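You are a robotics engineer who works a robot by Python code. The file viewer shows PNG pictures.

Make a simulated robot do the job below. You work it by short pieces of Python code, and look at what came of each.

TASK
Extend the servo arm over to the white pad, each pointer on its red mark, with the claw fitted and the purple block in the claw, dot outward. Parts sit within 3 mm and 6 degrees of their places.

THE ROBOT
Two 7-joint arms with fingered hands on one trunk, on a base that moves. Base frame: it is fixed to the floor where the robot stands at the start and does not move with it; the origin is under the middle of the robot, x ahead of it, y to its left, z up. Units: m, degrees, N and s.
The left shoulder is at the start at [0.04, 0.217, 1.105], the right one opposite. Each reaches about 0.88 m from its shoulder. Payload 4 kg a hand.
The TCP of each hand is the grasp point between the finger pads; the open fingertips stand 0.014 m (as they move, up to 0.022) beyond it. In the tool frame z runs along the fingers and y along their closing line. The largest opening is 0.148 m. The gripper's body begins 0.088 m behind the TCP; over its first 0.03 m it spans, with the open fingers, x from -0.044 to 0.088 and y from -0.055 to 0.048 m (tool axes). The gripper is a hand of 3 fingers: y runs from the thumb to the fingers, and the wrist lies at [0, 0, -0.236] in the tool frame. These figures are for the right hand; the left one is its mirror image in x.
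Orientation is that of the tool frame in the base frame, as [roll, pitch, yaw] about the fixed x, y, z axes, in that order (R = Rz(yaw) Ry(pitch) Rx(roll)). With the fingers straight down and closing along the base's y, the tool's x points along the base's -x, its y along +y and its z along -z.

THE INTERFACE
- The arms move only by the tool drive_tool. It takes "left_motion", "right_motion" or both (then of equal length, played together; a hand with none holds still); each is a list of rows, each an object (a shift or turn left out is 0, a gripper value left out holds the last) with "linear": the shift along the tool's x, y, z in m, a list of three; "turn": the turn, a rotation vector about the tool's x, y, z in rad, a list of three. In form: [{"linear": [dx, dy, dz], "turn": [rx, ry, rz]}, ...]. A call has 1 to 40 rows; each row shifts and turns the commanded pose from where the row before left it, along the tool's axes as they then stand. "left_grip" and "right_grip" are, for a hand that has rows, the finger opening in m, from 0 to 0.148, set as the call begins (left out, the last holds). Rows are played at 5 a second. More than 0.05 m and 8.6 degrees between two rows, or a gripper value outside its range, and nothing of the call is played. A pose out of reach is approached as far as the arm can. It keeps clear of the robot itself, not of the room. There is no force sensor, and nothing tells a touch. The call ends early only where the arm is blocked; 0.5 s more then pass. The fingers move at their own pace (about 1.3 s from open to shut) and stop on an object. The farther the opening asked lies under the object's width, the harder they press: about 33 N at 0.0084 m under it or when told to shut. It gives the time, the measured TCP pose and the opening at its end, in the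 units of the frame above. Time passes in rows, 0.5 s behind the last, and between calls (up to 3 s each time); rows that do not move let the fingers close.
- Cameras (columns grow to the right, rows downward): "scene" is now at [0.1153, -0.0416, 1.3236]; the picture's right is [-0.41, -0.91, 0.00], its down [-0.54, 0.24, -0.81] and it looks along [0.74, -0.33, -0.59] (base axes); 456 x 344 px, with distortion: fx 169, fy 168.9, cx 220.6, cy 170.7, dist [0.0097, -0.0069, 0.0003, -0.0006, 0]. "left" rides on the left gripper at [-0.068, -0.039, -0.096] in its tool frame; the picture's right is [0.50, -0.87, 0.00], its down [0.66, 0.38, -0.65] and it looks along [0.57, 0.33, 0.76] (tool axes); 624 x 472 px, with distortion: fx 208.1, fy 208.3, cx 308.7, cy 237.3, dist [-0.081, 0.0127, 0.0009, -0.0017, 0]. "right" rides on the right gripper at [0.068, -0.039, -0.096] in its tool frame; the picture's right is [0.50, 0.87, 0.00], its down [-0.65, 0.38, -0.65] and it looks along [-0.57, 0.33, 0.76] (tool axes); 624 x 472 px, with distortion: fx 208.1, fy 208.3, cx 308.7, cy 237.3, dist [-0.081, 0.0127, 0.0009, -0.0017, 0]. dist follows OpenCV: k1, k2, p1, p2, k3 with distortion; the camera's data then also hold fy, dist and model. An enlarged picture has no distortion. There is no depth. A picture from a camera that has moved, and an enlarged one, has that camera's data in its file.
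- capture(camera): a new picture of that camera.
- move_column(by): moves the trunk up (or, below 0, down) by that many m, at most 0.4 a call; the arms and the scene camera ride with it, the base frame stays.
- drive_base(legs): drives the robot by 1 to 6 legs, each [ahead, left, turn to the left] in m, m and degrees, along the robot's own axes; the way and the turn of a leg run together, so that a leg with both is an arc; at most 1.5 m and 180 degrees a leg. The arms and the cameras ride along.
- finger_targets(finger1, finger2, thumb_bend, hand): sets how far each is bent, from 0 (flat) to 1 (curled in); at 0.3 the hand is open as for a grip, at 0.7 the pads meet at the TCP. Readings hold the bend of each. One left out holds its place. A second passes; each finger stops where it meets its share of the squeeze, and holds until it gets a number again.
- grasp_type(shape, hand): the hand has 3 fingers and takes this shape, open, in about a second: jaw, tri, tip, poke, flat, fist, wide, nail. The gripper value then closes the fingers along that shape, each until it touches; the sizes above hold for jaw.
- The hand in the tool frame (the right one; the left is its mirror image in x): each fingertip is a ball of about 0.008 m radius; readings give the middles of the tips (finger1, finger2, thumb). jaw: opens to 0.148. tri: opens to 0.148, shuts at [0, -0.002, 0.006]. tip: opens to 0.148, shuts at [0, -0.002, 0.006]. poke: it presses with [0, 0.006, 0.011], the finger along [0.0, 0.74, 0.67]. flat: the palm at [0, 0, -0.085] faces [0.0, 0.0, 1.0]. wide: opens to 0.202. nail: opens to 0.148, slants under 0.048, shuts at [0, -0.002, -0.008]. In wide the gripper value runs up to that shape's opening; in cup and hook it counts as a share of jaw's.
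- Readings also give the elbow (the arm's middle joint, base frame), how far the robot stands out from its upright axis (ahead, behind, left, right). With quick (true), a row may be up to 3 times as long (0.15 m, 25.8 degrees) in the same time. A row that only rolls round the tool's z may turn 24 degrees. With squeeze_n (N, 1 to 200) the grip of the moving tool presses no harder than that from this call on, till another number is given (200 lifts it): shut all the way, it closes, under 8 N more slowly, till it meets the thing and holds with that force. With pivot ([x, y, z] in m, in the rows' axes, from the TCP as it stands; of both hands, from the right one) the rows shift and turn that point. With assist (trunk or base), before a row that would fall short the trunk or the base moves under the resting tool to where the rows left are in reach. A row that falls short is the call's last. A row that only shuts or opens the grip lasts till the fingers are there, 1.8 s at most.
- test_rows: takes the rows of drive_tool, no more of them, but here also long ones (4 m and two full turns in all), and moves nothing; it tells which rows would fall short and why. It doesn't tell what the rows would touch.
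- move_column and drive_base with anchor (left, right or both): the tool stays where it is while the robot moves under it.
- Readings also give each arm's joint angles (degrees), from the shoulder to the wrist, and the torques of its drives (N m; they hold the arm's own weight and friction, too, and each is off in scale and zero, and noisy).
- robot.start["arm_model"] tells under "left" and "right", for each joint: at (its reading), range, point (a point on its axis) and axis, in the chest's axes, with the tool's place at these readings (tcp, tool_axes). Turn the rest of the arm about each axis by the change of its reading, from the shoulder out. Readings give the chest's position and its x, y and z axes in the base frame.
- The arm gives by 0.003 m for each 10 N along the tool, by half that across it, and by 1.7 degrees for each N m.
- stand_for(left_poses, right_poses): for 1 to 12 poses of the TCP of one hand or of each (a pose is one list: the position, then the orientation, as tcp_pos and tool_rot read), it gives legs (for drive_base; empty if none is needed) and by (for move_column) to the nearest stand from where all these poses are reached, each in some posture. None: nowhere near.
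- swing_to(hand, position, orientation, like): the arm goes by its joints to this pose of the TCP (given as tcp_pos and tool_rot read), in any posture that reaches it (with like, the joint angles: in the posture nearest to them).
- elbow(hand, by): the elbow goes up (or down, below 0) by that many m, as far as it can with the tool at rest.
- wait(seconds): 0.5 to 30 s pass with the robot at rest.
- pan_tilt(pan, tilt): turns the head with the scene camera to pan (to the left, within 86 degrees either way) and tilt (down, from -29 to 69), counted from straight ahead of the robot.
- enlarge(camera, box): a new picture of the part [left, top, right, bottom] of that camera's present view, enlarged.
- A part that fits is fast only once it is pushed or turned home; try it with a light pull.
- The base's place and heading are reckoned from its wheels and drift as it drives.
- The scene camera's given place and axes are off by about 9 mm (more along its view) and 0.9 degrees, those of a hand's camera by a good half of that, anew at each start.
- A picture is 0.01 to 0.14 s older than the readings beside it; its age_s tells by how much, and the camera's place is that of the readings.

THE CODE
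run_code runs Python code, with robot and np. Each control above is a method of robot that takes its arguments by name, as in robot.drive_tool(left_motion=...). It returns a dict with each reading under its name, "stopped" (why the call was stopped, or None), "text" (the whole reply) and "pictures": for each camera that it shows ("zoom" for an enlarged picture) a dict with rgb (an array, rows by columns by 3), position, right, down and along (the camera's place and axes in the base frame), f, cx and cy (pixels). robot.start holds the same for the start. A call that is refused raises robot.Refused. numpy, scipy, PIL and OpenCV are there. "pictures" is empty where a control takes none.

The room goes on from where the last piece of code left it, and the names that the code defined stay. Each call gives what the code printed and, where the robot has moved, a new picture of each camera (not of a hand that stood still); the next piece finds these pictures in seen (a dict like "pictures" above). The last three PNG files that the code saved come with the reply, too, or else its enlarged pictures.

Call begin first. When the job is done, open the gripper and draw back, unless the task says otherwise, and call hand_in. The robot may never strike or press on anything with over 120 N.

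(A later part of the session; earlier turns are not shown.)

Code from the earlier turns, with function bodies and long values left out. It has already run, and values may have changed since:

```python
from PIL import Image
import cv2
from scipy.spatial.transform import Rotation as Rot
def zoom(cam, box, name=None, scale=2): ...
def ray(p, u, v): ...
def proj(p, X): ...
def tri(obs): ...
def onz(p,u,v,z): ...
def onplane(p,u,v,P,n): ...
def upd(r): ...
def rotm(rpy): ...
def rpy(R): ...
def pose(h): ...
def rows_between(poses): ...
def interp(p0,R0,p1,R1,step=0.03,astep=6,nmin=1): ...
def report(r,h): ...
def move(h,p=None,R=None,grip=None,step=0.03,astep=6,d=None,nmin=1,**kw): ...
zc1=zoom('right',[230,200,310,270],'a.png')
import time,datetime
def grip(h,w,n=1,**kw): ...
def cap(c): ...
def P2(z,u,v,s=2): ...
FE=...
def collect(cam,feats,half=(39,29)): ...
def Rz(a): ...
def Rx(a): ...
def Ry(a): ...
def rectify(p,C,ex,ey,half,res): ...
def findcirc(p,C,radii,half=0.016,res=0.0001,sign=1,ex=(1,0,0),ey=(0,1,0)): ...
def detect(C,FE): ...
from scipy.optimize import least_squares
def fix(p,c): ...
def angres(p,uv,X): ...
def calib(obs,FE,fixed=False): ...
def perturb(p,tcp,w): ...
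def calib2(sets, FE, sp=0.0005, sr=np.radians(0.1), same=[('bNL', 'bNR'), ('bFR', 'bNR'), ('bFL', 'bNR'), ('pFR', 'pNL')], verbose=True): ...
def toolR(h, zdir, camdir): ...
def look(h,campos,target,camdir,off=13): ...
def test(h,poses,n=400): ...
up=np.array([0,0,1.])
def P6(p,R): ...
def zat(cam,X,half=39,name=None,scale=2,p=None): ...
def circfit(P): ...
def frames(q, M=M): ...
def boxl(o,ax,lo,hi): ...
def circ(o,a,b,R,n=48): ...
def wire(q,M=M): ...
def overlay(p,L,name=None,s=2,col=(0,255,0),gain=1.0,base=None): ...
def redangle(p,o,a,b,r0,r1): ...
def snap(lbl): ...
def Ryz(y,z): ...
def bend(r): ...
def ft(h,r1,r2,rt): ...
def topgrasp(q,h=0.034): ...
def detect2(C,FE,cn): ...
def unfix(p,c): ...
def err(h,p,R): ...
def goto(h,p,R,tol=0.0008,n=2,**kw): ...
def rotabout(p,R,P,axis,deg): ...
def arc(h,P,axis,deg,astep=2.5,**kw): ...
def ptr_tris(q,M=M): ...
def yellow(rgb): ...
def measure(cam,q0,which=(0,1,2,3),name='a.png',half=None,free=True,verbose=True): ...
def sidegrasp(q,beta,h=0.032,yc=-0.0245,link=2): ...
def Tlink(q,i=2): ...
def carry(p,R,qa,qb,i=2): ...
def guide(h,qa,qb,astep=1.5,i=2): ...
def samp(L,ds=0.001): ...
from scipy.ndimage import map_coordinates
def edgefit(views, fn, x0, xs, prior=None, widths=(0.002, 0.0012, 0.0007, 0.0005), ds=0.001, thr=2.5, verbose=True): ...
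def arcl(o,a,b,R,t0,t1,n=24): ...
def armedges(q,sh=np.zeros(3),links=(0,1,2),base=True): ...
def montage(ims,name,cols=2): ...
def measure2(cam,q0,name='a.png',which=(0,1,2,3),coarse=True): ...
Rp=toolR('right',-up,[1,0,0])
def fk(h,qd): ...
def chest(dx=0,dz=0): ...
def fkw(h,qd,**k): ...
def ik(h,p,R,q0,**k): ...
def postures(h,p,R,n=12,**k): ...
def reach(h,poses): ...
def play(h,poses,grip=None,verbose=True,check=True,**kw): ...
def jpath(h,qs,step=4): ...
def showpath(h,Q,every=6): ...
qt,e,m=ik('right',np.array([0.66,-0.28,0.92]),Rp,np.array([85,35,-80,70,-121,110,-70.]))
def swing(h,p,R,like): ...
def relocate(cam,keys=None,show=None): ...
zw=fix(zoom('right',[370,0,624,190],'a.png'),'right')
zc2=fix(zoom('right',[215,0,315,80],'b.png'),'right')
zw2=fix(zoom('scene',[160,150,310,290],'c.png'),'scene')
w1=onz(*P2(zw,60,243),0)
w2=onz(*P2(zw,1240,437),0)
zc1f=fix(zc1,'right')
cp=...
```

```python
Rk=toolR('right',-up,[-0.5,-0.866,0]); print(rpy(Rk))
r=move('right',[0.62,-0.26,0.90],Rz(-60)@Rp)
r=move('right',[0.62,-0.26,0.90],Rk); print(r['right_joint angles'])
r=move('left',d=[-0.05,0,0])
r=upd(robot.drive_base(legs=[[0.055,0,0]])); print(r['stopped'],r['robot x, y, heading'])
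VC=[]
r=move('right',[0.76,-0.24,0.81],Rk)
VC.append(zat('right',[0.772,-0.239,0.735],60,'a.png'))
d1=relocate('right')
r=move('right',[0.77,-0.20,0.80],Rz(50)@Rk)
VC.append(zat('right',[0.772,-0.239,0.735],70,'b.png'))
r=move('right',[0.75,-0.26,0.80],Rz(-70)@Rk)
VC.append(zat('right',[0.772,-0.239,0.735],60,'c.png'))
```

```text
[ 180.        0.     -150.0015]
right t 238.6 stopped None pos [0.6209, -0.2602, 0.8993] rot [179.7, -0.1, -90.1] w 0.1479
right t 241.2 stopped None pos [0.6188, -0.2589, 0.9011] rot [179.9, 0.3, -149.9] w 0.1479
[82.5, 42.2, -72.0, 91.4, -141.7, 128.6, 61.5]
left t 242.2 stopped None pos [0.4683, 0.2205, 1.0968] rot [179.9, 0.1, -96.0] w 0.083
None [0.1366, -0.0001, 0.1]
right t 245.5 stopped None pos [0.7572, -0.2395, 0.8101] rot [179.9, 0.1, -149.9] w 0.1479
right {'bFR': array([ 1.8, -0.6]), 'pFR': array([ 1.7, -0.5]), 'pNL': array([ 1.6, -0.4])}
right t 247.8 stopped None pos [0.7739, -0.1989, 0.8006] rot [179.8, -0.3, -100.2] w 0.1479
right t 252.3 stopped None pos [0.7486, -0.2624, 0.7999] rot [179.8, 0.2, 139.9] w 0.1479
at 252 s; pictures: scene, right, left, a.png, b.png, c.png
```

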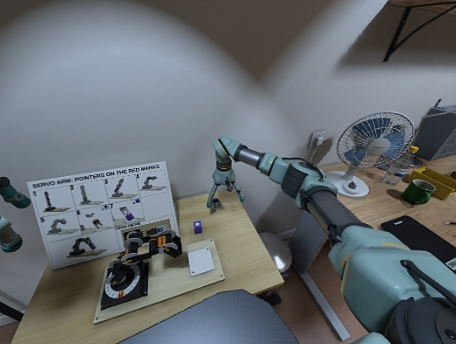

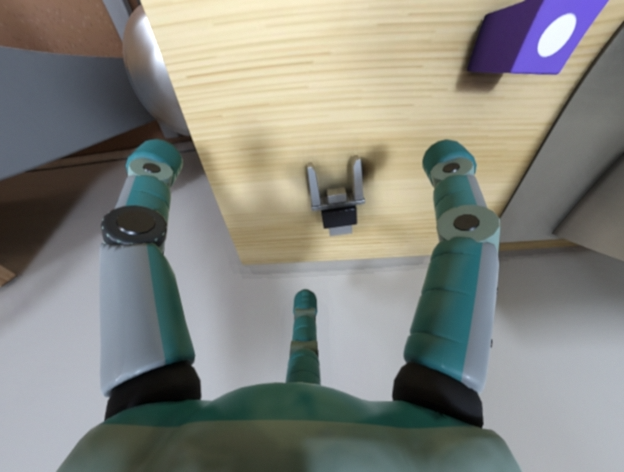

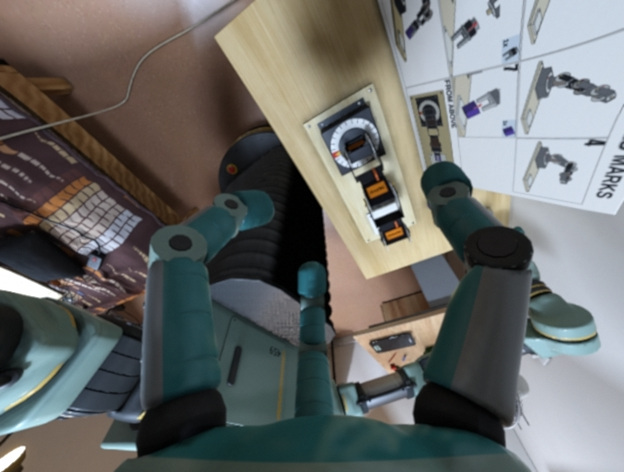

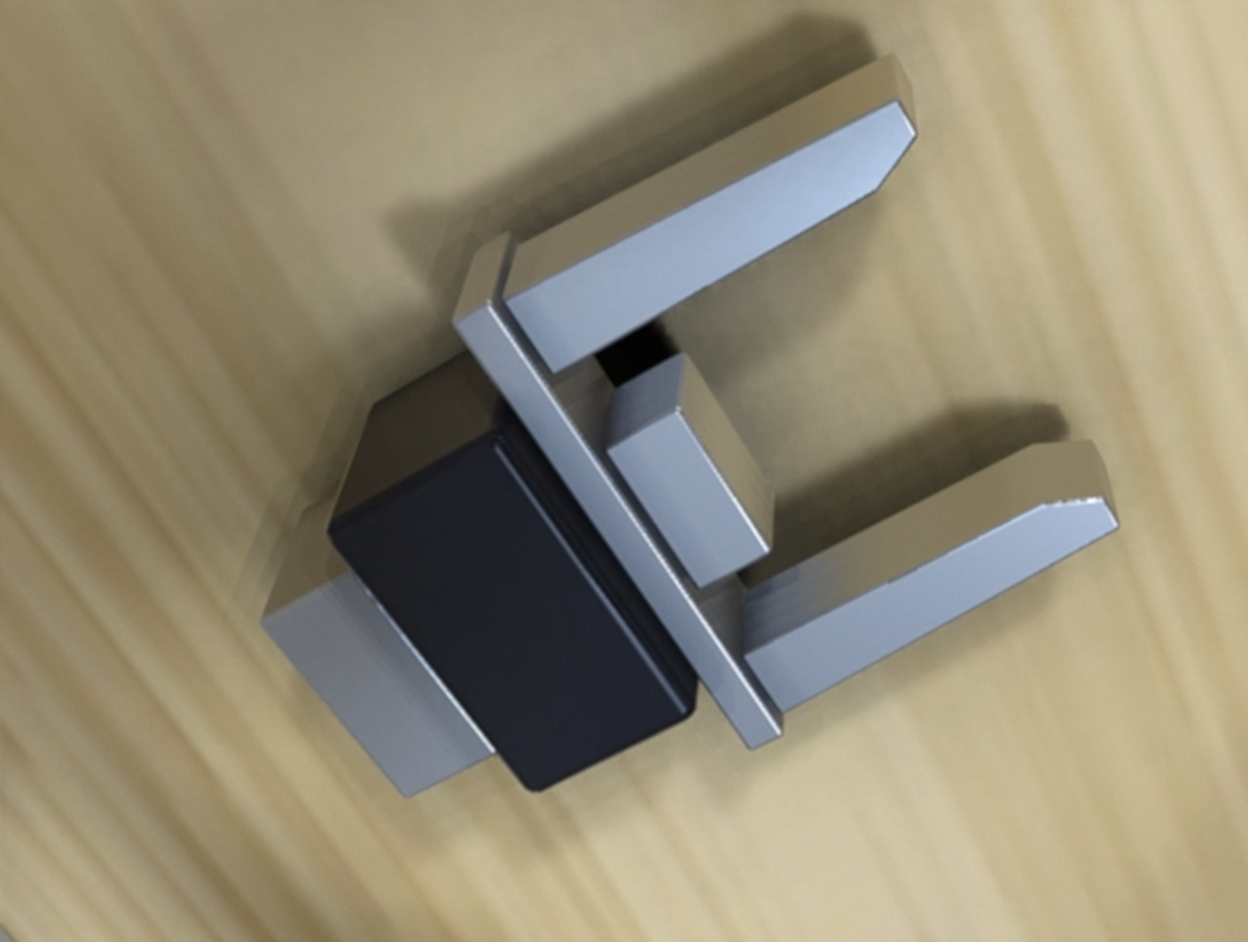

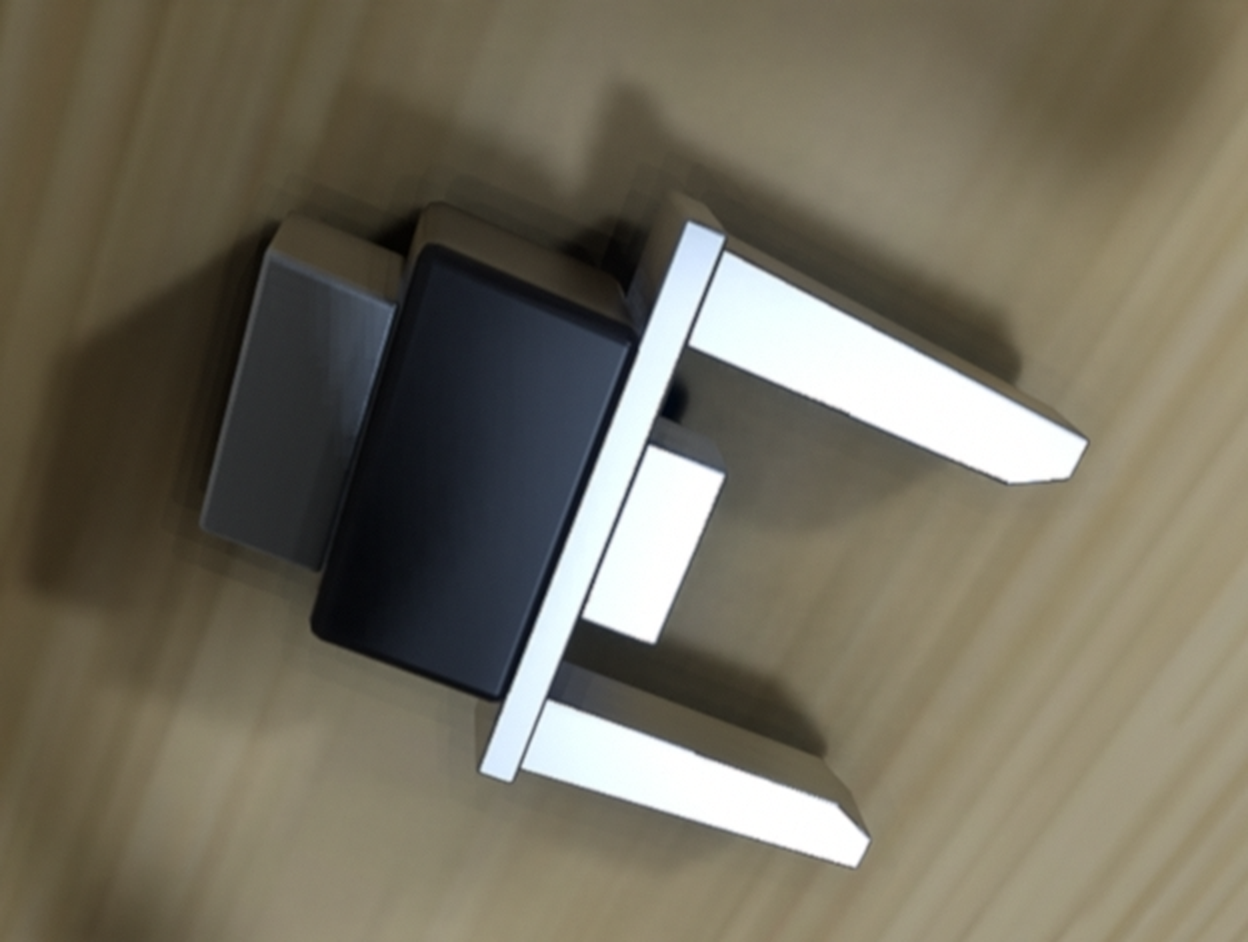

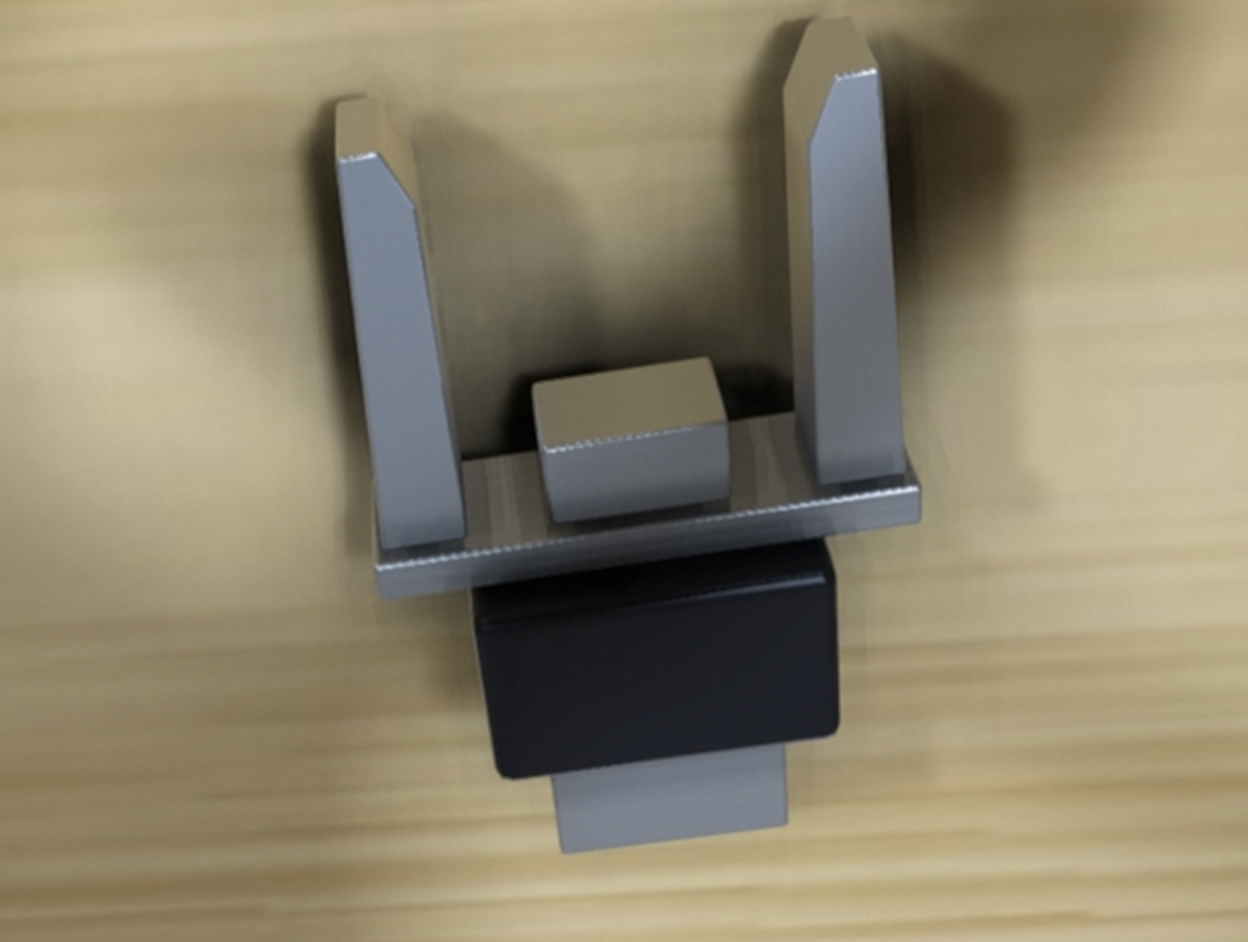

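```python
a,b,c=VC
cp={'plateR_f':[(a,491,301),(b,724,235),(c,378,568)],'plateL_f':[(a,783,735),(b,513,780),(c,919,487)],
'plateR_b':[(a,454,323),(b,688,222),(c,381,598)],'plateL_b':[(a,751,749),(b,481,771),(c,920,520)],
'bumpR':[(a,679,408),(b,724,473),(c,544,450)],'bumpL':[(a,769,549),(b,654,643),(c,726,422)],
'bumpR0':[(a,609,451),(b,649,444),(c,555,521)],'bumpL0':[(a,700,587),(b,584,616),(c,729,497)],
'bumpR_low':[(a,683,353),(c,533,383)],'bumpL_low':[(a,773,497),(c,710,358)],
'jRo':[(a,898,101),(b,1087,441),(c,339,160)],'jRi':[(a,915,134),(b,1068,476),(c,377,155)],'jRc':[(a,877,189),(b,1007,483),(c,414,207)],
'jRo0':[(a,505,300),(b,727,250),(c,383,547)],'jRi0':[(a,553,372),(b,690,344),(c,466,536)],
'jLo':[(a,1117,526),(b,855,867),(c,877,71)],'jLi':[(a,1102,498),(b,870,839),(c,836,77)],'jLc':[(a,1042,505),(b,836,804),(c,809,146)],
'jLo0':[(a,784,711),(b,522,767),(c,904,471)],'jLi0':[(a,745,654),(b,548,699),(c,819,483)],
'jRo_low':[(a,894,54),(c,336,100)],
'sockR':[(a,262,623),(b,270,250),(c,563,853)],'sockL':[(a,406,797),(b,200,526),(c,788,824)],'sockR_low':[(a,303,514),(b,291,213)],
'bodyR_b':[(a,328,533),(b,430,243),(c,500,780)],'bodyL_b':[(a,533,796),(b,308,634),(c,840,734)],'bodyR_f':[(a,497,438),(b,637,338),(c,476,622)],'bodyL_f':[(a,695,713),(b,498,700),(c,835,575)],'bodyR_low':[(a,372,405),(b,433,202)],
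'plateR_low':[(a,513,233),(b,703,202)]}
TC={}
for k,o in cp.items():
    X,e=tri([P2(*t) for t in o]); TC[k]=X
vc=TC['plateL_f']-TC['plateR_f']+TC['jLo']-TC['jRo']+TC['plateL_b']-TC['plateR_b']; vc/=np.linalg.norm(vc)
uc=(TC['jRo']+TC['jLo']-TC['jRo0']-TC['jLo0']); uc-=vc*(uc@vc); uc/=np.linalg.norm(uc); nc=np.cross(uc,vc); print(uc,vc,nc)
O=(TC['sockR']+TC['sockL'])/2; print(O)
for k,X in TC.items(): print(k,np.round(np.array([(X-O)@uc,(X-O)@vc,-(X-O)@nc])*1000,1),tri([P2(*t) for t in cp[k]])[1])
```

```text
[-0.9999  0.0073 -0.0133] [0.0073 1.     0.0017] [ 0.0133  0.0016 -0.9999]
[ 0.8058 -0.2377  0.744 ]
plateR_f [ 33.4 -23.6  -2.8] [0.0007, 0.0006, 0.0006]
plateL_f [33.5 23.6 -2.6] [0.0005, 0.0003, 0.0004]
plateR_b [ 30.1 -23.6  -2.4] [0.0004, 0.0007, 0.0007]
plateL_b [30.2 23.7 -2.5] [0.0004, 0.0003, 0.0003]
bumpR [41.3 -7.6 -4.8] [0.0006, 0.0006, 0.0007]
bumpL [41.4  7.7 -4.9] [0.0005, 0.0004, 0.0004]
bumpR0 [34.2 -7.5 -4.6] [0.0006, 0.0005, 0.0006]
bumpL0 [34.3  7.6 -4.3] [0.0005, 0.0004, 0.0004]
bumpR_low [ 42.5  -8.3 -14.3] [0.0002, 0.0002]
bumpL_low [ 42.5   7.4 -14. ] [0.0001, 0.0001]
jRo [ 69.5 -20.6  -4.4] [0.0005, 0.0005, 0.0007]
jRi [ 69.4 -17.7  -4.4] [0.0005, 0.0005, 0.0006]
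jRc [ 64.8 -15.4  -4.4] [0.0005, 0.0006, 0.0007]
jRo0 [ 34.2 -22.8  -4.3] [0.0004, 0.0006, 0.0007]
jRi0 [ 34.2 -15.6  -4.3] [0.0004, 0.0005, 0.0005]
jLo [69.4 20.9 -4.5] [0.0004, 0.0004, 0.0004]
jLi [69.4 17.8 -4.6] [0.0004, 0.0003, 0.0004]
jLc [64.4 15.6 -4.4] [0.0005, 0.0004, 0.0005]
jLo0 [34.1 22.7 -4.6] [0.0005, 0.0003, 0.0004]
jLi0 [34.1 15.6 -4.6] [0.0005, 0.0005, 0.0005]
jRo_low [ 70.6 -21.2 -13.7] [0.0003, 0.0003]
sockR [  0.1 -10.8   0.1] [0.0006, 0.0005, 0.0006]
sockL [-0.1 10.8 -0.1] [0.0005, 0.0004, 0.0004]
sockR_low [  0.  -10.1 -22.4] [0.0, 0.0]
bodyR_b [ 11.5 -15.6   2.2] [0.0006, 0.0005, 0.0006]
bodyL_b [11.  15.7  1.4] [0.0005, 0.0004, 0.0004]
bodyR_f [ 29.  -15.4   1.9] [0.0005, 0.0006, 0.0007]
bodyL_f [28.8 15.5  1.7] [0.0007, 0.0004, 0.0005]
bodyR_low [ 11.5 -14.9 -25. ] [0.0001, 0.0001]
plateR_low [ 33.5 -23.1 -20.5] [0.0004, 0.0004]
at 252 s; pictures: none, as the robot has not moved
```

```python
def rect(u0,u1,hv): return np.array([[u0,-hv],[u1,-hv],[u1,hv],[u0,hv]])
def claw_solids(d):
    s1,s2,s3,s4,s5,av,an,bv,bn,pv,pn,mv,mn,ji,jo0,jo1,jt,jc,jn=d
    J=np.array([[s3,ji],[jc,ji],[s5,jt],[s5,jo1],[s3,jo0]])
    return [(rect(0,s1,av),an),(rect(s1,s2,bv),bn),(rect(s2,s3,pv),pn),(rect(s3,s4,mv),mn),(J,jn),((J*[1,-1])[::-1],jn)]
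def solid_samples(S,cnt,ds):
    P=[];Tn=[];k=0
    for poly,h in S:
        m=len(poly); top=np.c_[poly,np.full(m,h)]; bot=np.c_[poly,np.full(m,-h)]
        for i in range(m):
            for a,b in((top[i],top[(i+1)%m]),(bot[i],bot[(i+1)%m]),(top[i],bot[i])):
                n=cnt.setdefault(k,max(1,int(round(np.linalg.norm(b-a)/ds)))); k+=1
                t=0.08+0.84*(np.arange(n)+0.5)/n; P.append(a+(b-a)*t[:,None]); Tn.append(np.tile((b-a)/np.linalg.norm(b-a),(n,1)))
    return np.vstack(P),np.vstack(Tn)
def hidden(S,O,R,P,cam,eps=0.0003):
    Pl=(P-O)@R; c=(cam-O)@R; D=c-Pl; Ln=np.linalg.norm(D,axis=1); D=D/Ln[:,None]; hid=np.zeros(len(P),bool)
    for poly,h in S:
        e=np.roll(poly,-1,0)-poly; N=np.c_[e[:,1],-e[:,0],np.zeros(len(poly))]; N/=np.linalg.norm(N,axis=1)[:,None]; dd=(N[:,:2]*poly).sum(1)
        N=np.vstack([N,[0,0,1],[0,0,-1]]); dd=np.r_[dd,h,h]-0.00005
        num=dd[None]-Pl@N.T; den=D@N.T; den=np.where(np.abs(den)<1e-9,1e-9,den); t=num/den
        t0=np.where(den<0,t,-np.inf).max(1); t1=np.where(den>0,t,np.inf).min(1)
        hid|=(np.minimum(t1,Ln)-np.maximum(t0,0))>eps
    return hid
def tealmask(rgb):
    hsv=cv2.cvtColor(cv2.GaussianBlur(rgb,(0,0),1.5),cv2.COLOR_RGB2HSV)
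    m=((hsv[...,0]>72)&(hsv[...,0]<101)&(hsv[...,1]>70)&(hsv[...,2]>12)).astype(np.uint8)
    m=cv2.morphologyEx(m,cv2.MORPH_OPEN,np.ones((5,5),np.uint8))
    return cv2.dilate(m,np.ones((9,9),np.uint8))>0
def solidfit(views,fn,x0,xs,prior,widths=(0.002,0.0012,0.0007,0.0004),ds=0.0008,thr=2.0,verbose=True,names=None,scale=2,extra=None):
    # fn(x,i) -> list of (solids,O,R,use)
    x=np.array(x0,float); xs=np.array(xs,float); cnts={}
    G=[cv2.GaussianBlur((255*(v['rgb']/255.)**0.55).astype(np.float32),(0,0),1.0) for v in views]; TM=[tealmask(v['rgb']) for v in views]
    def pts_(x,i):
        PP=[];TT=[]
        for j,(S,O,R,use) in enumerate(fn(x,i)):
            if not use: continue
            P,Tn=solid_samples(S,cnts.setdefault(j,{}),ds); PP.append(O+P@R.T); TT.append(Tn@R.T)
        return np.vstack(PP),np.vstack(TT)
    def vis(x,i,P):
        hid=np.zeros(len(P),bool)
        for S,O,R,use in fn(x,i): hid|=hidden(S,O,R,P,views[i]['position'])
        return ~hid
    for w in widths:
        data=[]
        for i,v in enumerate(views):
            P,Tn=pts_(x,i); uv=proj(v,P); t=proj(v,P+Tn*1e-4)-uv; t/=np.linalg.norm(t,axis=1)[:,None]+1e-12; nr=np.c_[-t[:,1],t[:,0]]
            mpp=np.maximum((P-v['position'])@v['along'],0.01)/v['f']; H,W=G[i].shape[:2]
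            ok=(uv[:,0]>4)&(uv[:,0]<W-5)&(uv[:,1]>4)&(uv[:,1]<H-5)&vis(x,i,P)
            ok&=~TM[i][np.clip(uv[:,1],0,H-1).astype(int),np.clip(uv[:,0],0,W-1).astype(int)]
            k=max(2,int(w/np.median(mpp))); s=np.arange(-k-1,k+1.01,0.5); pr=0
            for dt in(-1.5,0,1.5):
                Q=uv[:,None]+nr[:,None]*s[None,:,None]+t[:,None]*dt
                pr=pr+np.stack([map_coordinates(G[i][...,c],[Q[...,1],Q[...,0]],order=1,mode='nearest') for c in range(3)],-1)/3
            g=np.linalg.norm(pr[:,2:]-pr[:,:-2],axis=-1)/np.sqrt(3); ss=s[1:-1]
            j=np.argmax(np.sqrt(g)*np.exp(-0.5*(ss/k)**2),1); ar=np.arange(len(j))
            for _ in range(4):
                jj=np.clip(j,1,len(ss)-2); j=np.where(g[ar,jj+1]>g[ar,jj],jj+1,np.where(g[ar,jj-1]>g[ar,jj],jj-1,jj))
            jj=np.clip(j,1,len(ss)-2)
            g0,g1,g2=g[ar,jj-1],g[ar,jj],g[ar,jj+1]; off=np.clip(0.5*(g0-g2)/np.minimum(g0-2*g1+g2,-1e-6),-1,1)*0.5
            ok&=(g1>thr)&(g1>=g0)&(g1>=g2)
            data.append((ok,uv+nr*(ss[jj]+off)[:,None],nr,mpp))
        def f(y):
            xx=y*xs; out=[]
            for i,v in enumerate(views):
                ok,tg,nr,mpp=data[i]; P,_=pts_(xx,i)
                e=(((proj(v,P)-tg)*nr).sum(1)*mpp)[ok]/(w/3)
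                out.append(np.sign(e)*np.sqrt(np.log1p(e*e)))
            out.append((xx-np.array(x0))/np.array(prior))
            if extra: out.append(extra(xx))
            return np.concatenate(out)
        x=least_squares(f,x/xs,max_nfev=8).x*xs
    e=np.concatenate([(((proj(v,pts_(x,i)[0])-data[i][1])*data[i][2]).sum(1)*data[i][3])[data[i][0]] for i,v in enumerate(views)])
    if verbose: print('edges',len(e),'med abs mm',np.round(np.median(np.abs(e))*1000,3))
    if names:
        for i,(v,nm) in enumerate(zip(views,names)):
            if nm:
                P,Tn=pts_(x,i); m=vis(x,i,P); overlay(v,[np.array([p-t*ds*0.2,p+t*ds*0.2]) for p,t in zip(P[m],Tn[m])],nm,s=scale,gain=1.5)
    return x
def mkpose(O,R,w): return O+w[:3],Rot.from_rotvec(w[3:6]).as_matrix()@R
Rc0=np.stack([uc,vc,nc],1); Oc0=O+nc*0.0108
d0=np.array([11,30,33.8,41.4,69.4,10.8,10.8,15.8,13,23.6,8.3,7.6,6.3,15.6,22.8,20.8,17.8,64.6,6.3])/1000
def fn(x,i):
    O_,R_=mkpose(Oc0,Rc0,x[:6]); return [(claw_solids(x[6:25]),O_+x[25+3*i:28+3*i],R_,True)]
t0=time.time()
x=solidfit(VC,fn,np.r_[np.zeros(6),d0,np.zeros(9)],np.r_[[.001]*3,[.01]*3,[.001]*28],np.r_[[.005]*3,[.1]*3,[.002]*19,[.0003]*9],names=['a.png','b.png','c.png'],widths=(0.0015,0.001,0.0006,0.0004))
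print(time.time()-t0); DC=x[6:25]; print(np.round(DC*1000,2)); Oc,Rc=mkpose(Oc0,Rc0,x[:6]); print(Oc,Rc,x[25:]*1000)
```

```text
edges 2573 med abs mm 0.072
18.009163856506348
[11.33 30.03 33.88 41.83 70.   10.98 11.1  15.78 12.33 23.83  7.78  7.99  5.68 15.6  22.88 20.92 17.68 64.91  5.99]
[ 0.806  -0.2375  0.7321] [[-0.9999  0.0071 -0.0102]
 [ 0.0071  1.     -0.0059]
 [ 0.0101 -0.006  -0.9999]] [-0.073   0.3514 -0.5333  0.3547  0.4315 -0.6967 -0.2814 -0.7825  1.2263]
at 252 s; pictures: a.png, b.png, c.png
```

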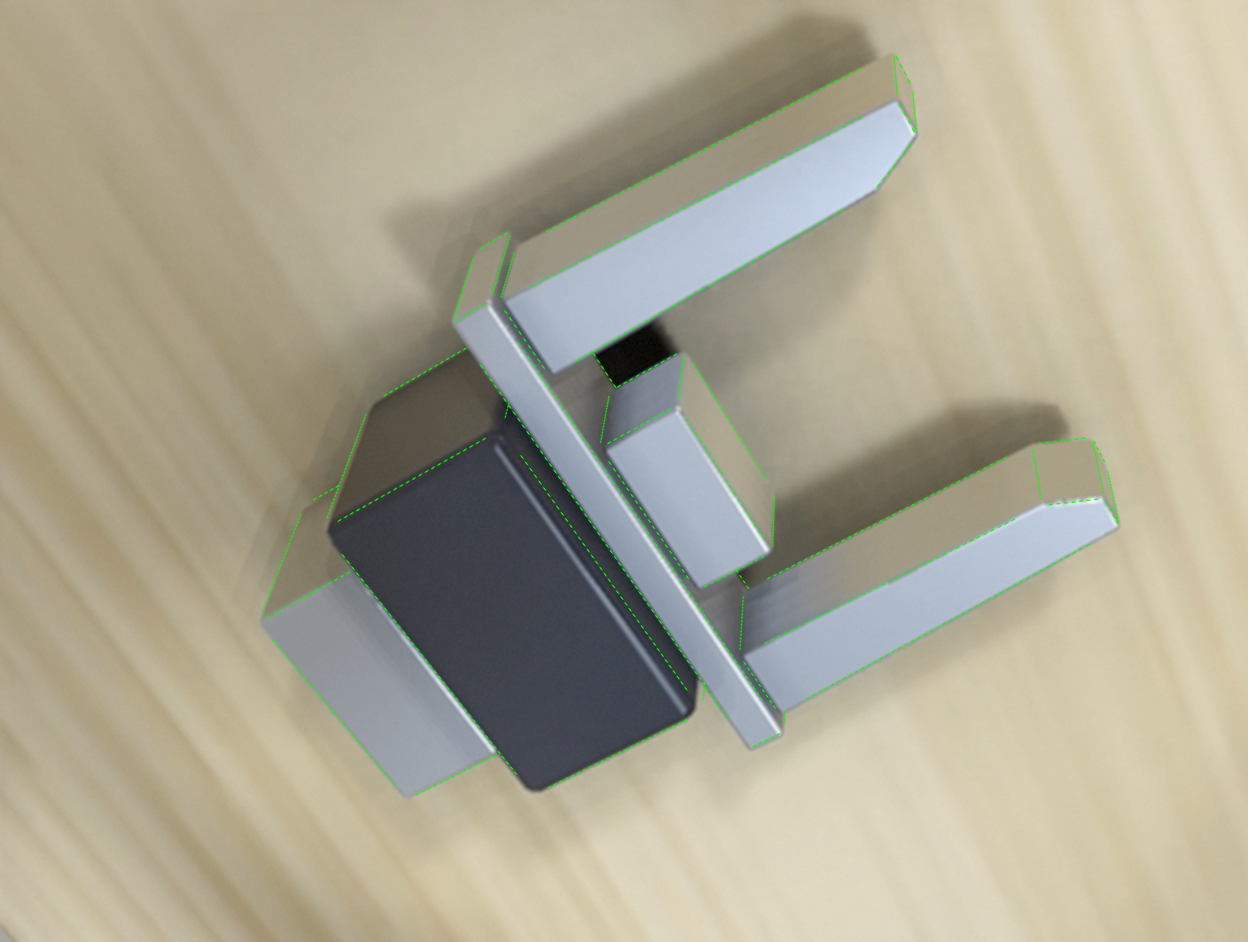

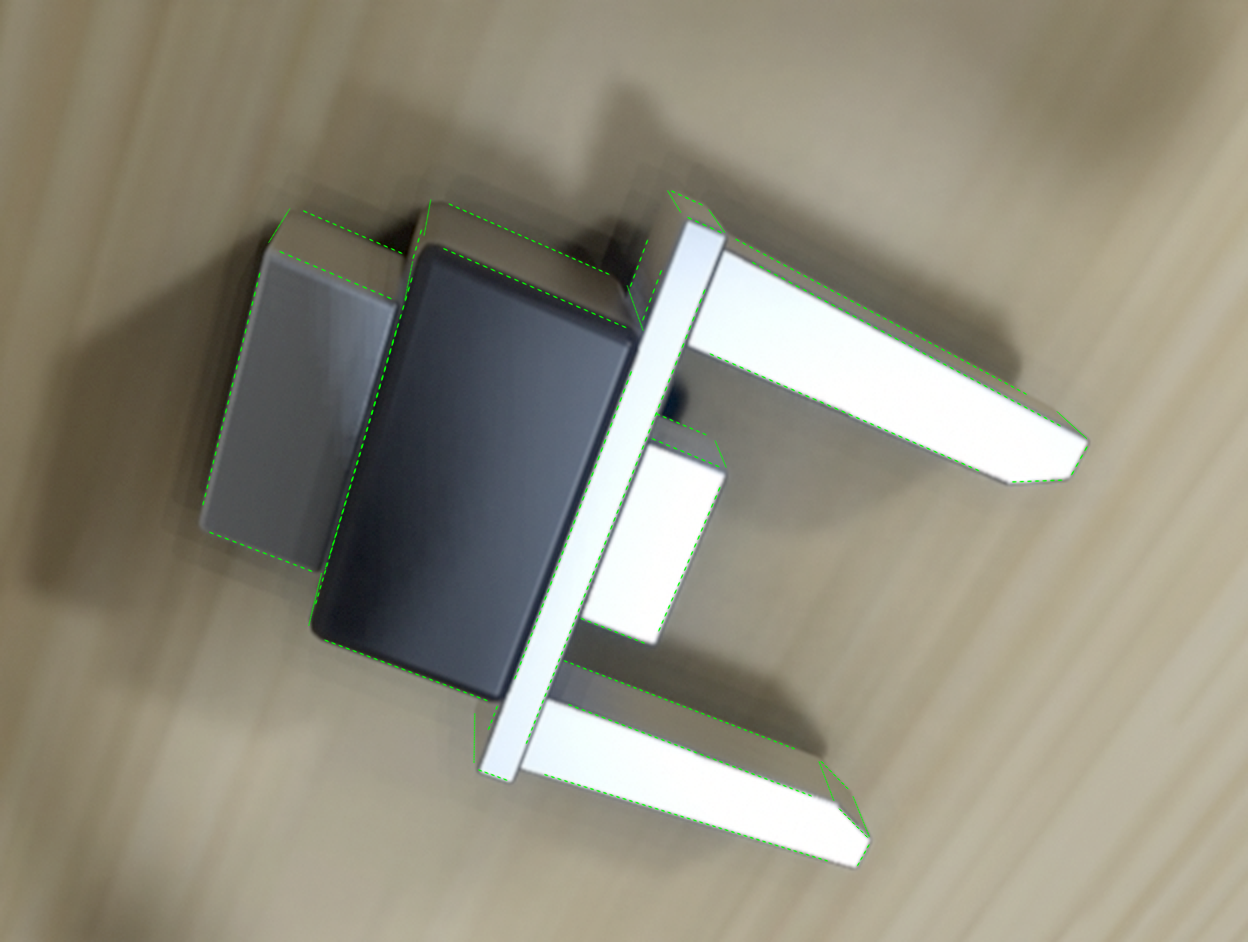

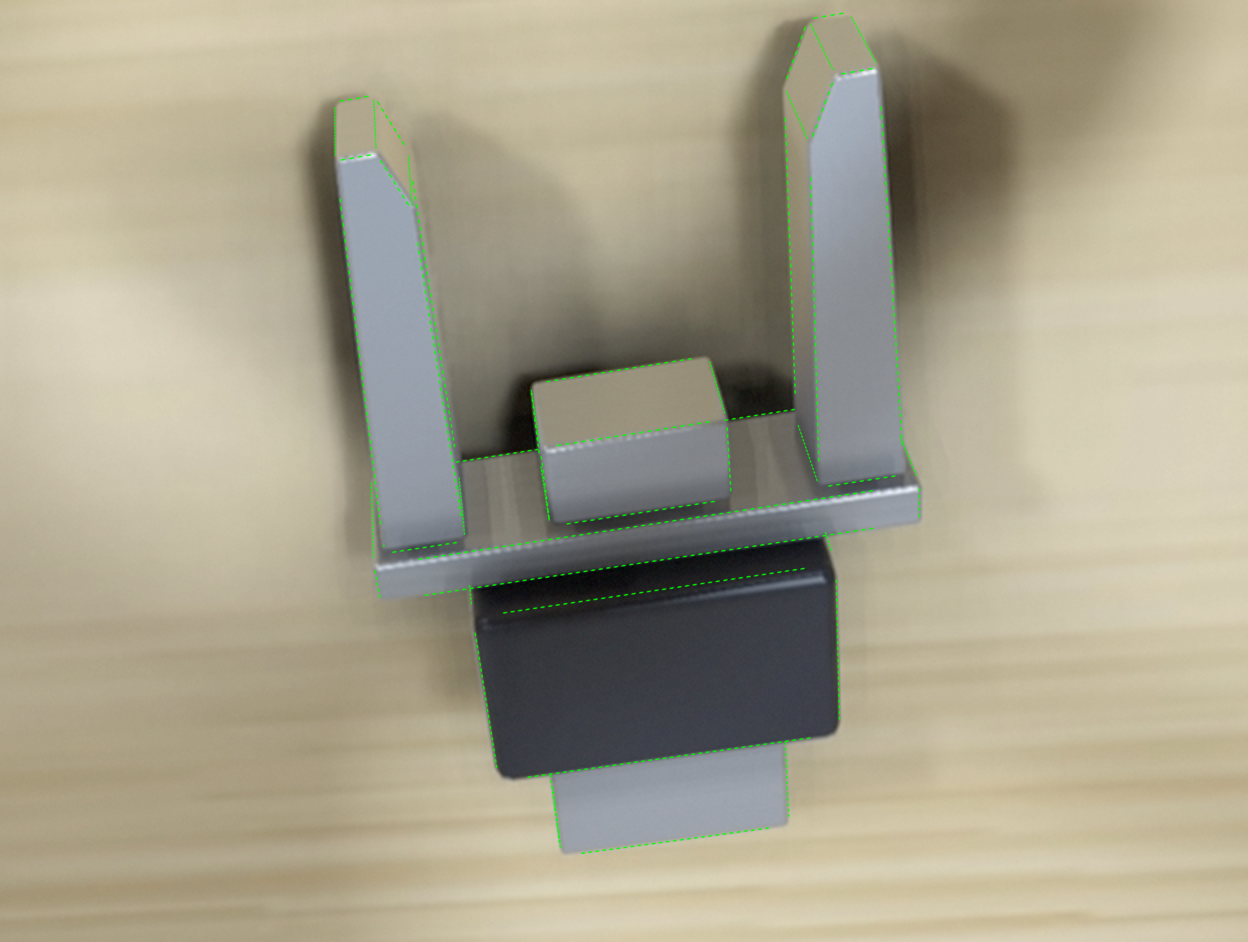

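```python
DC=np.array([11.2,30,34,42,70,11,11,15.9,12.7,23.9,7.9,8,5.9,15.6,22.9,20.9,17.7,64.9,6])/1000
ucl=Rc[:,0].copy(); ucl[2]=0; ucl/=np.linalg.norm(ucl); Rc=np.stack([ucl,np.cross(-up,ucl),-up],1); Oc=np.array([Oc[0],Oc[1],0.7326])
FD={'finger1':np.array([0.866,0.5,0]),'finger2':np.array([-0.866,0.5,0]),'thumb':np.array([0,-1.,0])}
def toolF(fname,fdir,zdir):
    z=np.array(zdir,float);z/=np.linalg.norm(z); a=np.array(fdir,float);a-=z*(a@z);a/=np.linalg.norm(a)
    at=FD[fname]/np.linalg.norm(FD[fname]); zt=np.array([0,0,1.])
    return np.stack([a,np.cross(z,a),z],1)@np.stack([at,np.cross(zt,at),zt],1).T
Rg=toolF('finger1',Rc[:,0],Rc[:,2]); pg=Oc+Rc[:,0]*0.0345-Rg[:,2]*0.006
print(pg,rpy(Rg))
ft('right',0.024,0.037,0.037)
goto('right',pg+[0,0,0.05],Rg)
goto('right',pg+[0,0,0.022],Rg,step=0.01)
def fitclaw(O0,R0,cam='right',name='a.png',half=None,widths=(0.003,0.002,0.001,0.0005),prior=(0.004,0.08),d=None):
    p=cap(cam); X=O0+R0[:,0]*0.035; dd=(X-p['position'])@p['along']
    z=zat(cam,X,half or p['f']*0.056/dd,p=p)
    def fn(x,i):
        O_,R_=mkpose(X,R0,x); return [(claw_solids(DC),O_-R_[:,0]*0.035,R_,True)]
    x=solidfit([z],fn,np.zeros(6),[.001]*3+[.01]*3,[prior[0]]*3+[prior[1]]*3,widths=widths,names=[name])
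    print('claw shift mm',np.round(x[:3]*1000,2),'rot',np.round(np.degrees(x[3:]),2))
    _,O,R,_=fn(x,0)[0]; return O,R
def intool(h,O,R):
    p,Rt=pose(h); return Rt.T@(O-p),Rt.T@R
O1,R1=fitclaw(Oc,Rc)
print(intool('right',O1+R1[:,0]*0.0345,R1))
```

```text
[ 0.7715 -0.2373  0.7386] [-180.        0.     -150.4071]
right [0.61, 0.53, 0.54] [[0.0225, 0.0133, 0.0054], [-0.0328, 0.0186, 0.006], [0.0, -0.0382, 0.0068]]
right t 257.4 stopped None err [-0.6 -1.5  0.5] [-0.  -0.  -0.1]
right t 259.2 stopped None err [ 0.1 -0.5  0.3] [-0.3 -0.1 -0.1]
edges 779 med abs mm 0.132
claw shift mm [ 0.67 -0.08 -0.77] rot [-0.62 -0.11 -0.14]
(array([-0.0008,  0.0003,  0.0291]), array([[ 0.8656, -0.5007,  0.0037],
       [ 0.5007,  0.8656, -0.0051],
       [-0.0006,  0.0063,  1.    ]]))
at 259 s; pictures: scene, right, a.png
```

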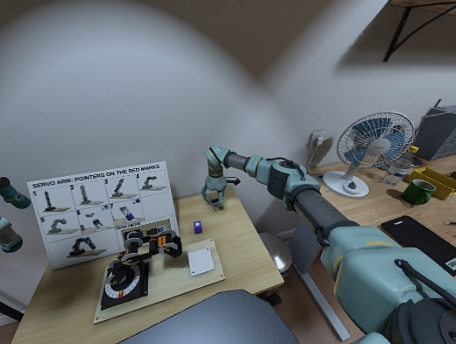

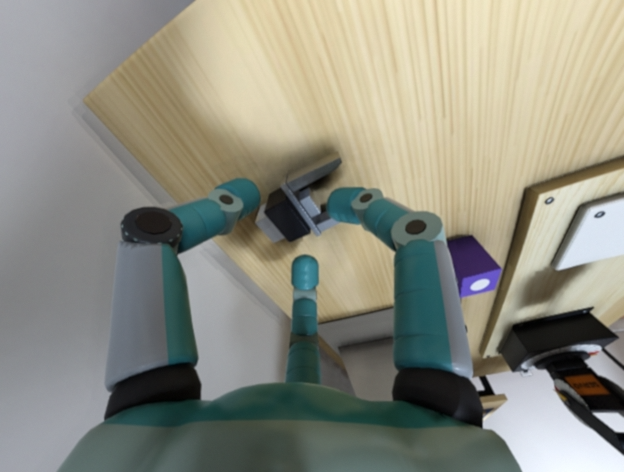

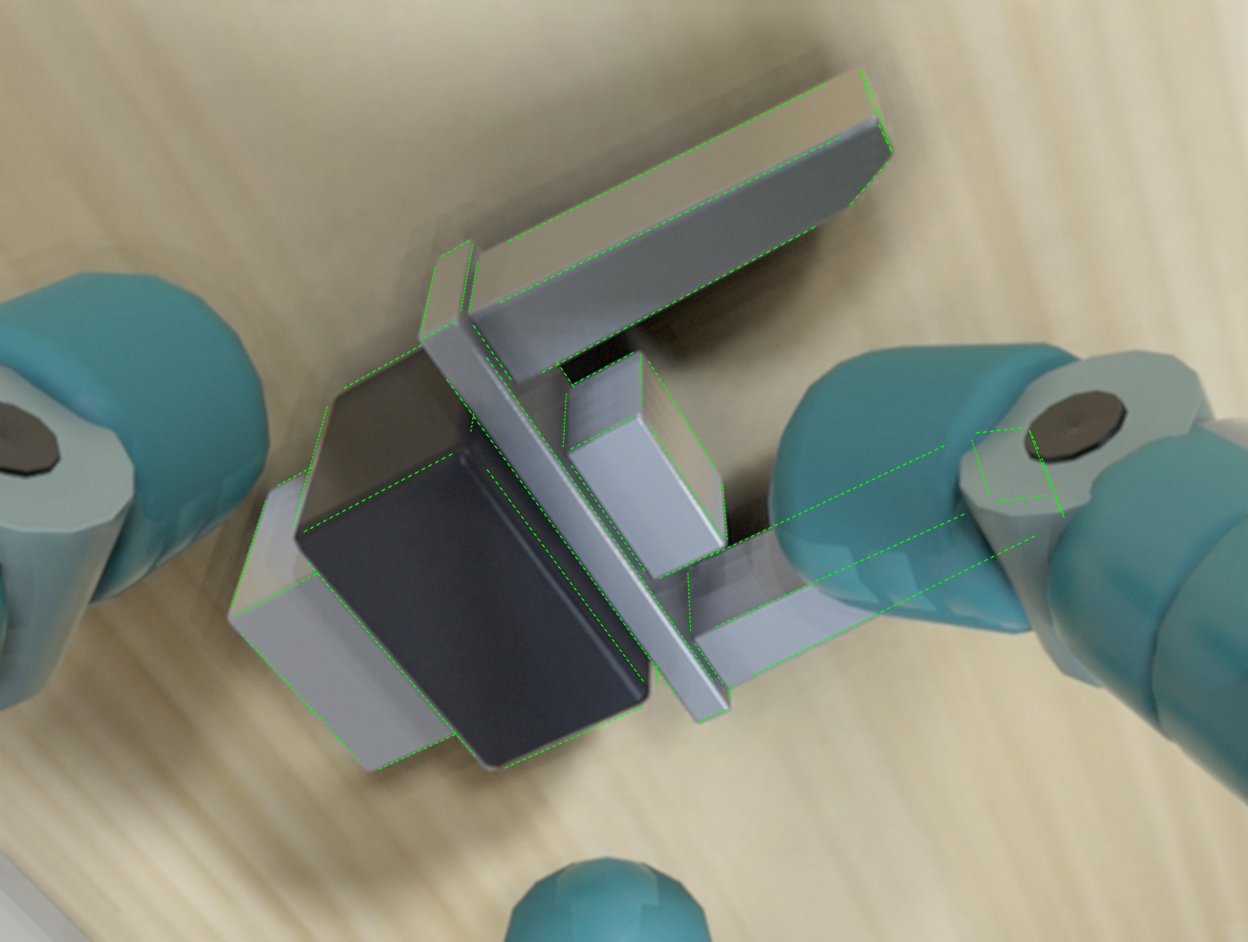

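```python
pg=pg+[0.0005,0,0]
goto('right',pg,Rg,step=0.005)
O1,R1=fitclaw(Oc,Rc)
print(intool('right',O1+R1[:,0]*0.0345,R1))
```

```text
right t 261.9 stopped None err [ 0.1 -1.9 -0.3] [-0.2 -0.   0.5]
edges 771 med abs mm 0.113
claw shift mm [-0.11 -0.07  0.23] rot [-0.18  0.22 -0.03]
(array([-0.0004,  0.002 ,  0.0055]), array([[ 0.8613, -0.508 ,  0.0031],
       [ 0.508 ,  0.8613,  0.0027],
       [-0.004 , -0.0007,  1.    ]]))
at 262 s; pictures: scene, right, a.png
```

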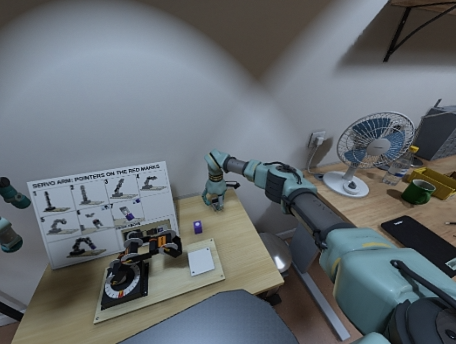

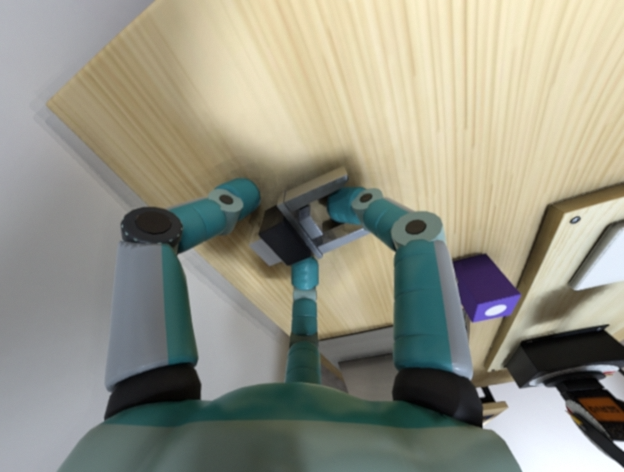

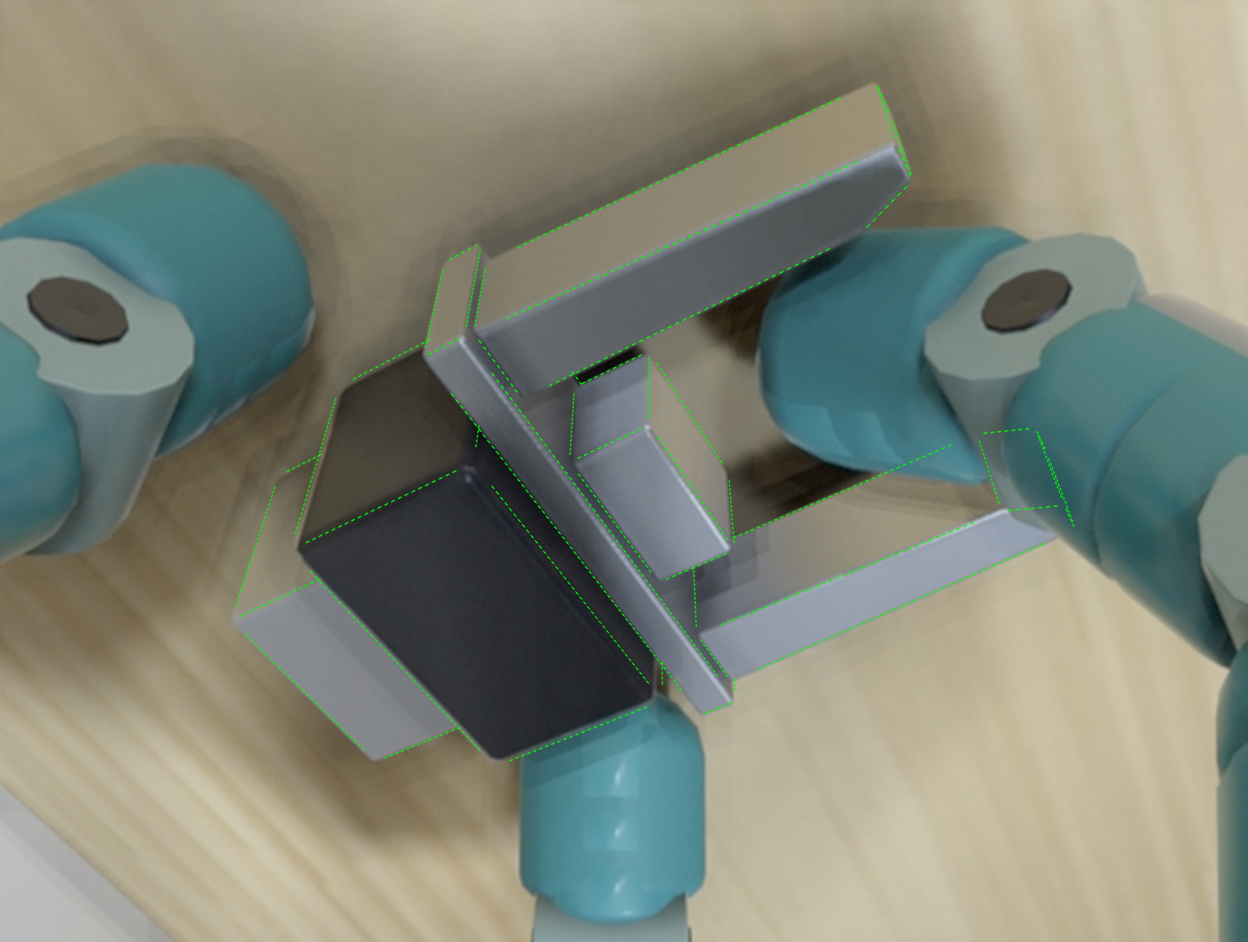

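```python
def nudge(h,dw,rv=None,n=2,**kw):
    p,R=pose(h); rows=[]
    for i in range(n):
        rows.append({'linear':[float(x) for x in R.T@np.array(dw,float)/n],'turn':[0,0,0] if rv is None else [float(x) for x in R.T@np.radians(rv)/n]})
    return upd(robot.drive_tool(**{h+'_motion':rows},**kw))
def vis_off():
    O1,R1=fitclaw(Oc,Rc,name=None); t,Rr=intool('right',O1+R1[:,0]*0.0345,R1); p,R=pose('right')
    print('  vision: hand-claw mm',np.round(-(R@(t-[0,0,0.006]))*1000,2),' reading',np.round((p-pg)*1000,2))
for d in ([0,0,0],[0,0,0],[0,0.001,0],[0,0.001,0],[0,0,0]):
    nudge('right',d); print(d); vis_off()
```

```text
[0, 0, 0]
edges 776 med abs mm 0.111
claw shift mm [-0.19  0.12  0.11] rot [-0.29  0.25  0.02]
  vision: hand-claw mm [ 0.86 -2.18 -0.1 ]  reading [ 0.17 -2.05  0.  ]
[0, 0, 0]
edges 787 med abs mm 0.109
claw shift mm [-0.17  0.17  0.06] rot [-0.33  0.24 -0.02]
  vision: hand-claw mm [ 0.83 -2.13 -0.16]  reading [ 0.17 -1.95 -0.1 ]
[0, 0.001, 0]
edges 780 med abs mm 0.105
claw shift mm [ 0.77 -0.2  -0.4 ] rot [-0.29  0.27 -0.05]
  vision: hand-claw mm [ 0.6   0.15 -0.4 ]  reading [ 0.87 -0.05 -0.8 ]
[0, 0.001, 0]
edges 775 med abs mm 0.108
claw shift mm [0.39 0.69 0.24] rot [-0.23  0.24 -0.03]
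  vision: hand-claw mm [ 1.29 -0.36 -0.14]  reading [1.17 0.35 0.1 ]
[0, 0, 0]
edges 774 med abs mm 0.106
claw shift mm [0.5  0.78 0.21] rot [-0.17  0.19 -0.04]
  vision: hand-claw mm [ 1.18 -0.65 -0.01]  reading [1.17 0.15 0.2 ]
at 265 s; pictures: scene, 553_zoom.png, 556_zoom.png, 559_zoom.png
```

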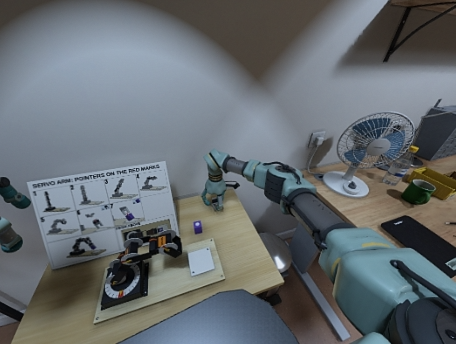

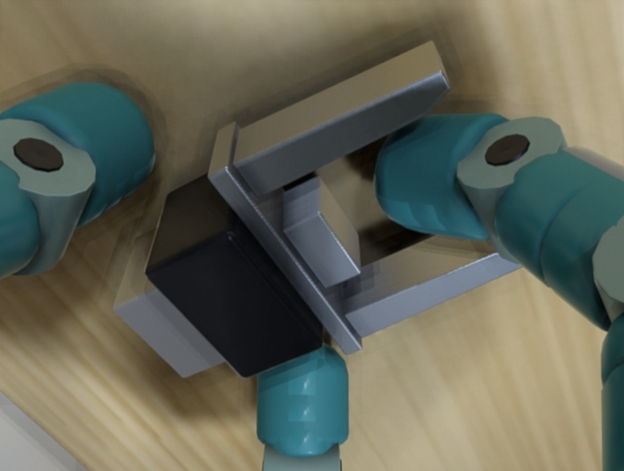

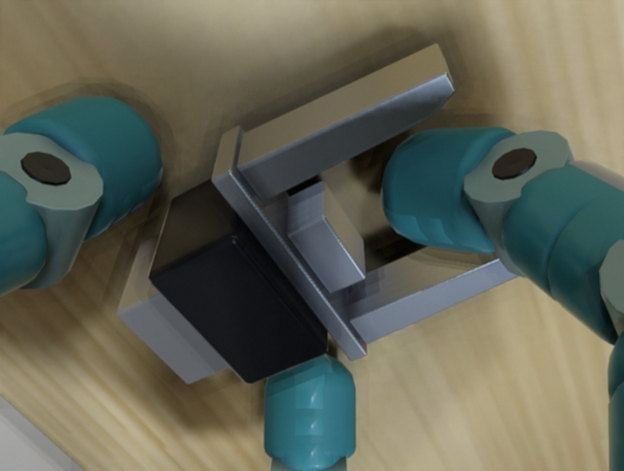

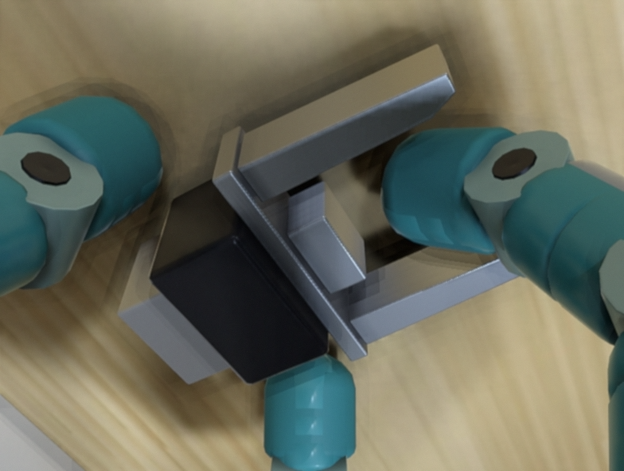

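```python
ft('right',0.017,0.029,0.029)
ft('right',0.008,0.019,0.019)
O1,R1=fitclaw(Oc,Rc)
print(intool('right',O1+R1[:,0]*0.0345,R1))
```

```text
right [0.65, 0.58, 0.58] [[0.0152, 0.009, 0.0054], [-0.026, 0.015, 0.0064], [-0.0004, -0.03, 0.0058]]
right [0.66, 0.58, 0.64] [[0.0092, 0.0112, 0.0088], [-0.0224, 0.0167, 0.0101], [0.0003, -0.0179, 0.0054]]
edges 256 med abs mm 0.201
claw shift mm [ 2.76  3.18 -1.86] rot [ 1.03 -8.09  0.11]
(array([-0.0022,  0.0019,  0.0105]), array([[ 0.8553, -0.5017, -0.1293],
       [ 0.4996,  0.8648, -0.051 ],
       [ 0.1374, -0.0209,  0.9903]]))
at 267 s; pictures: scene, right, a.png
```

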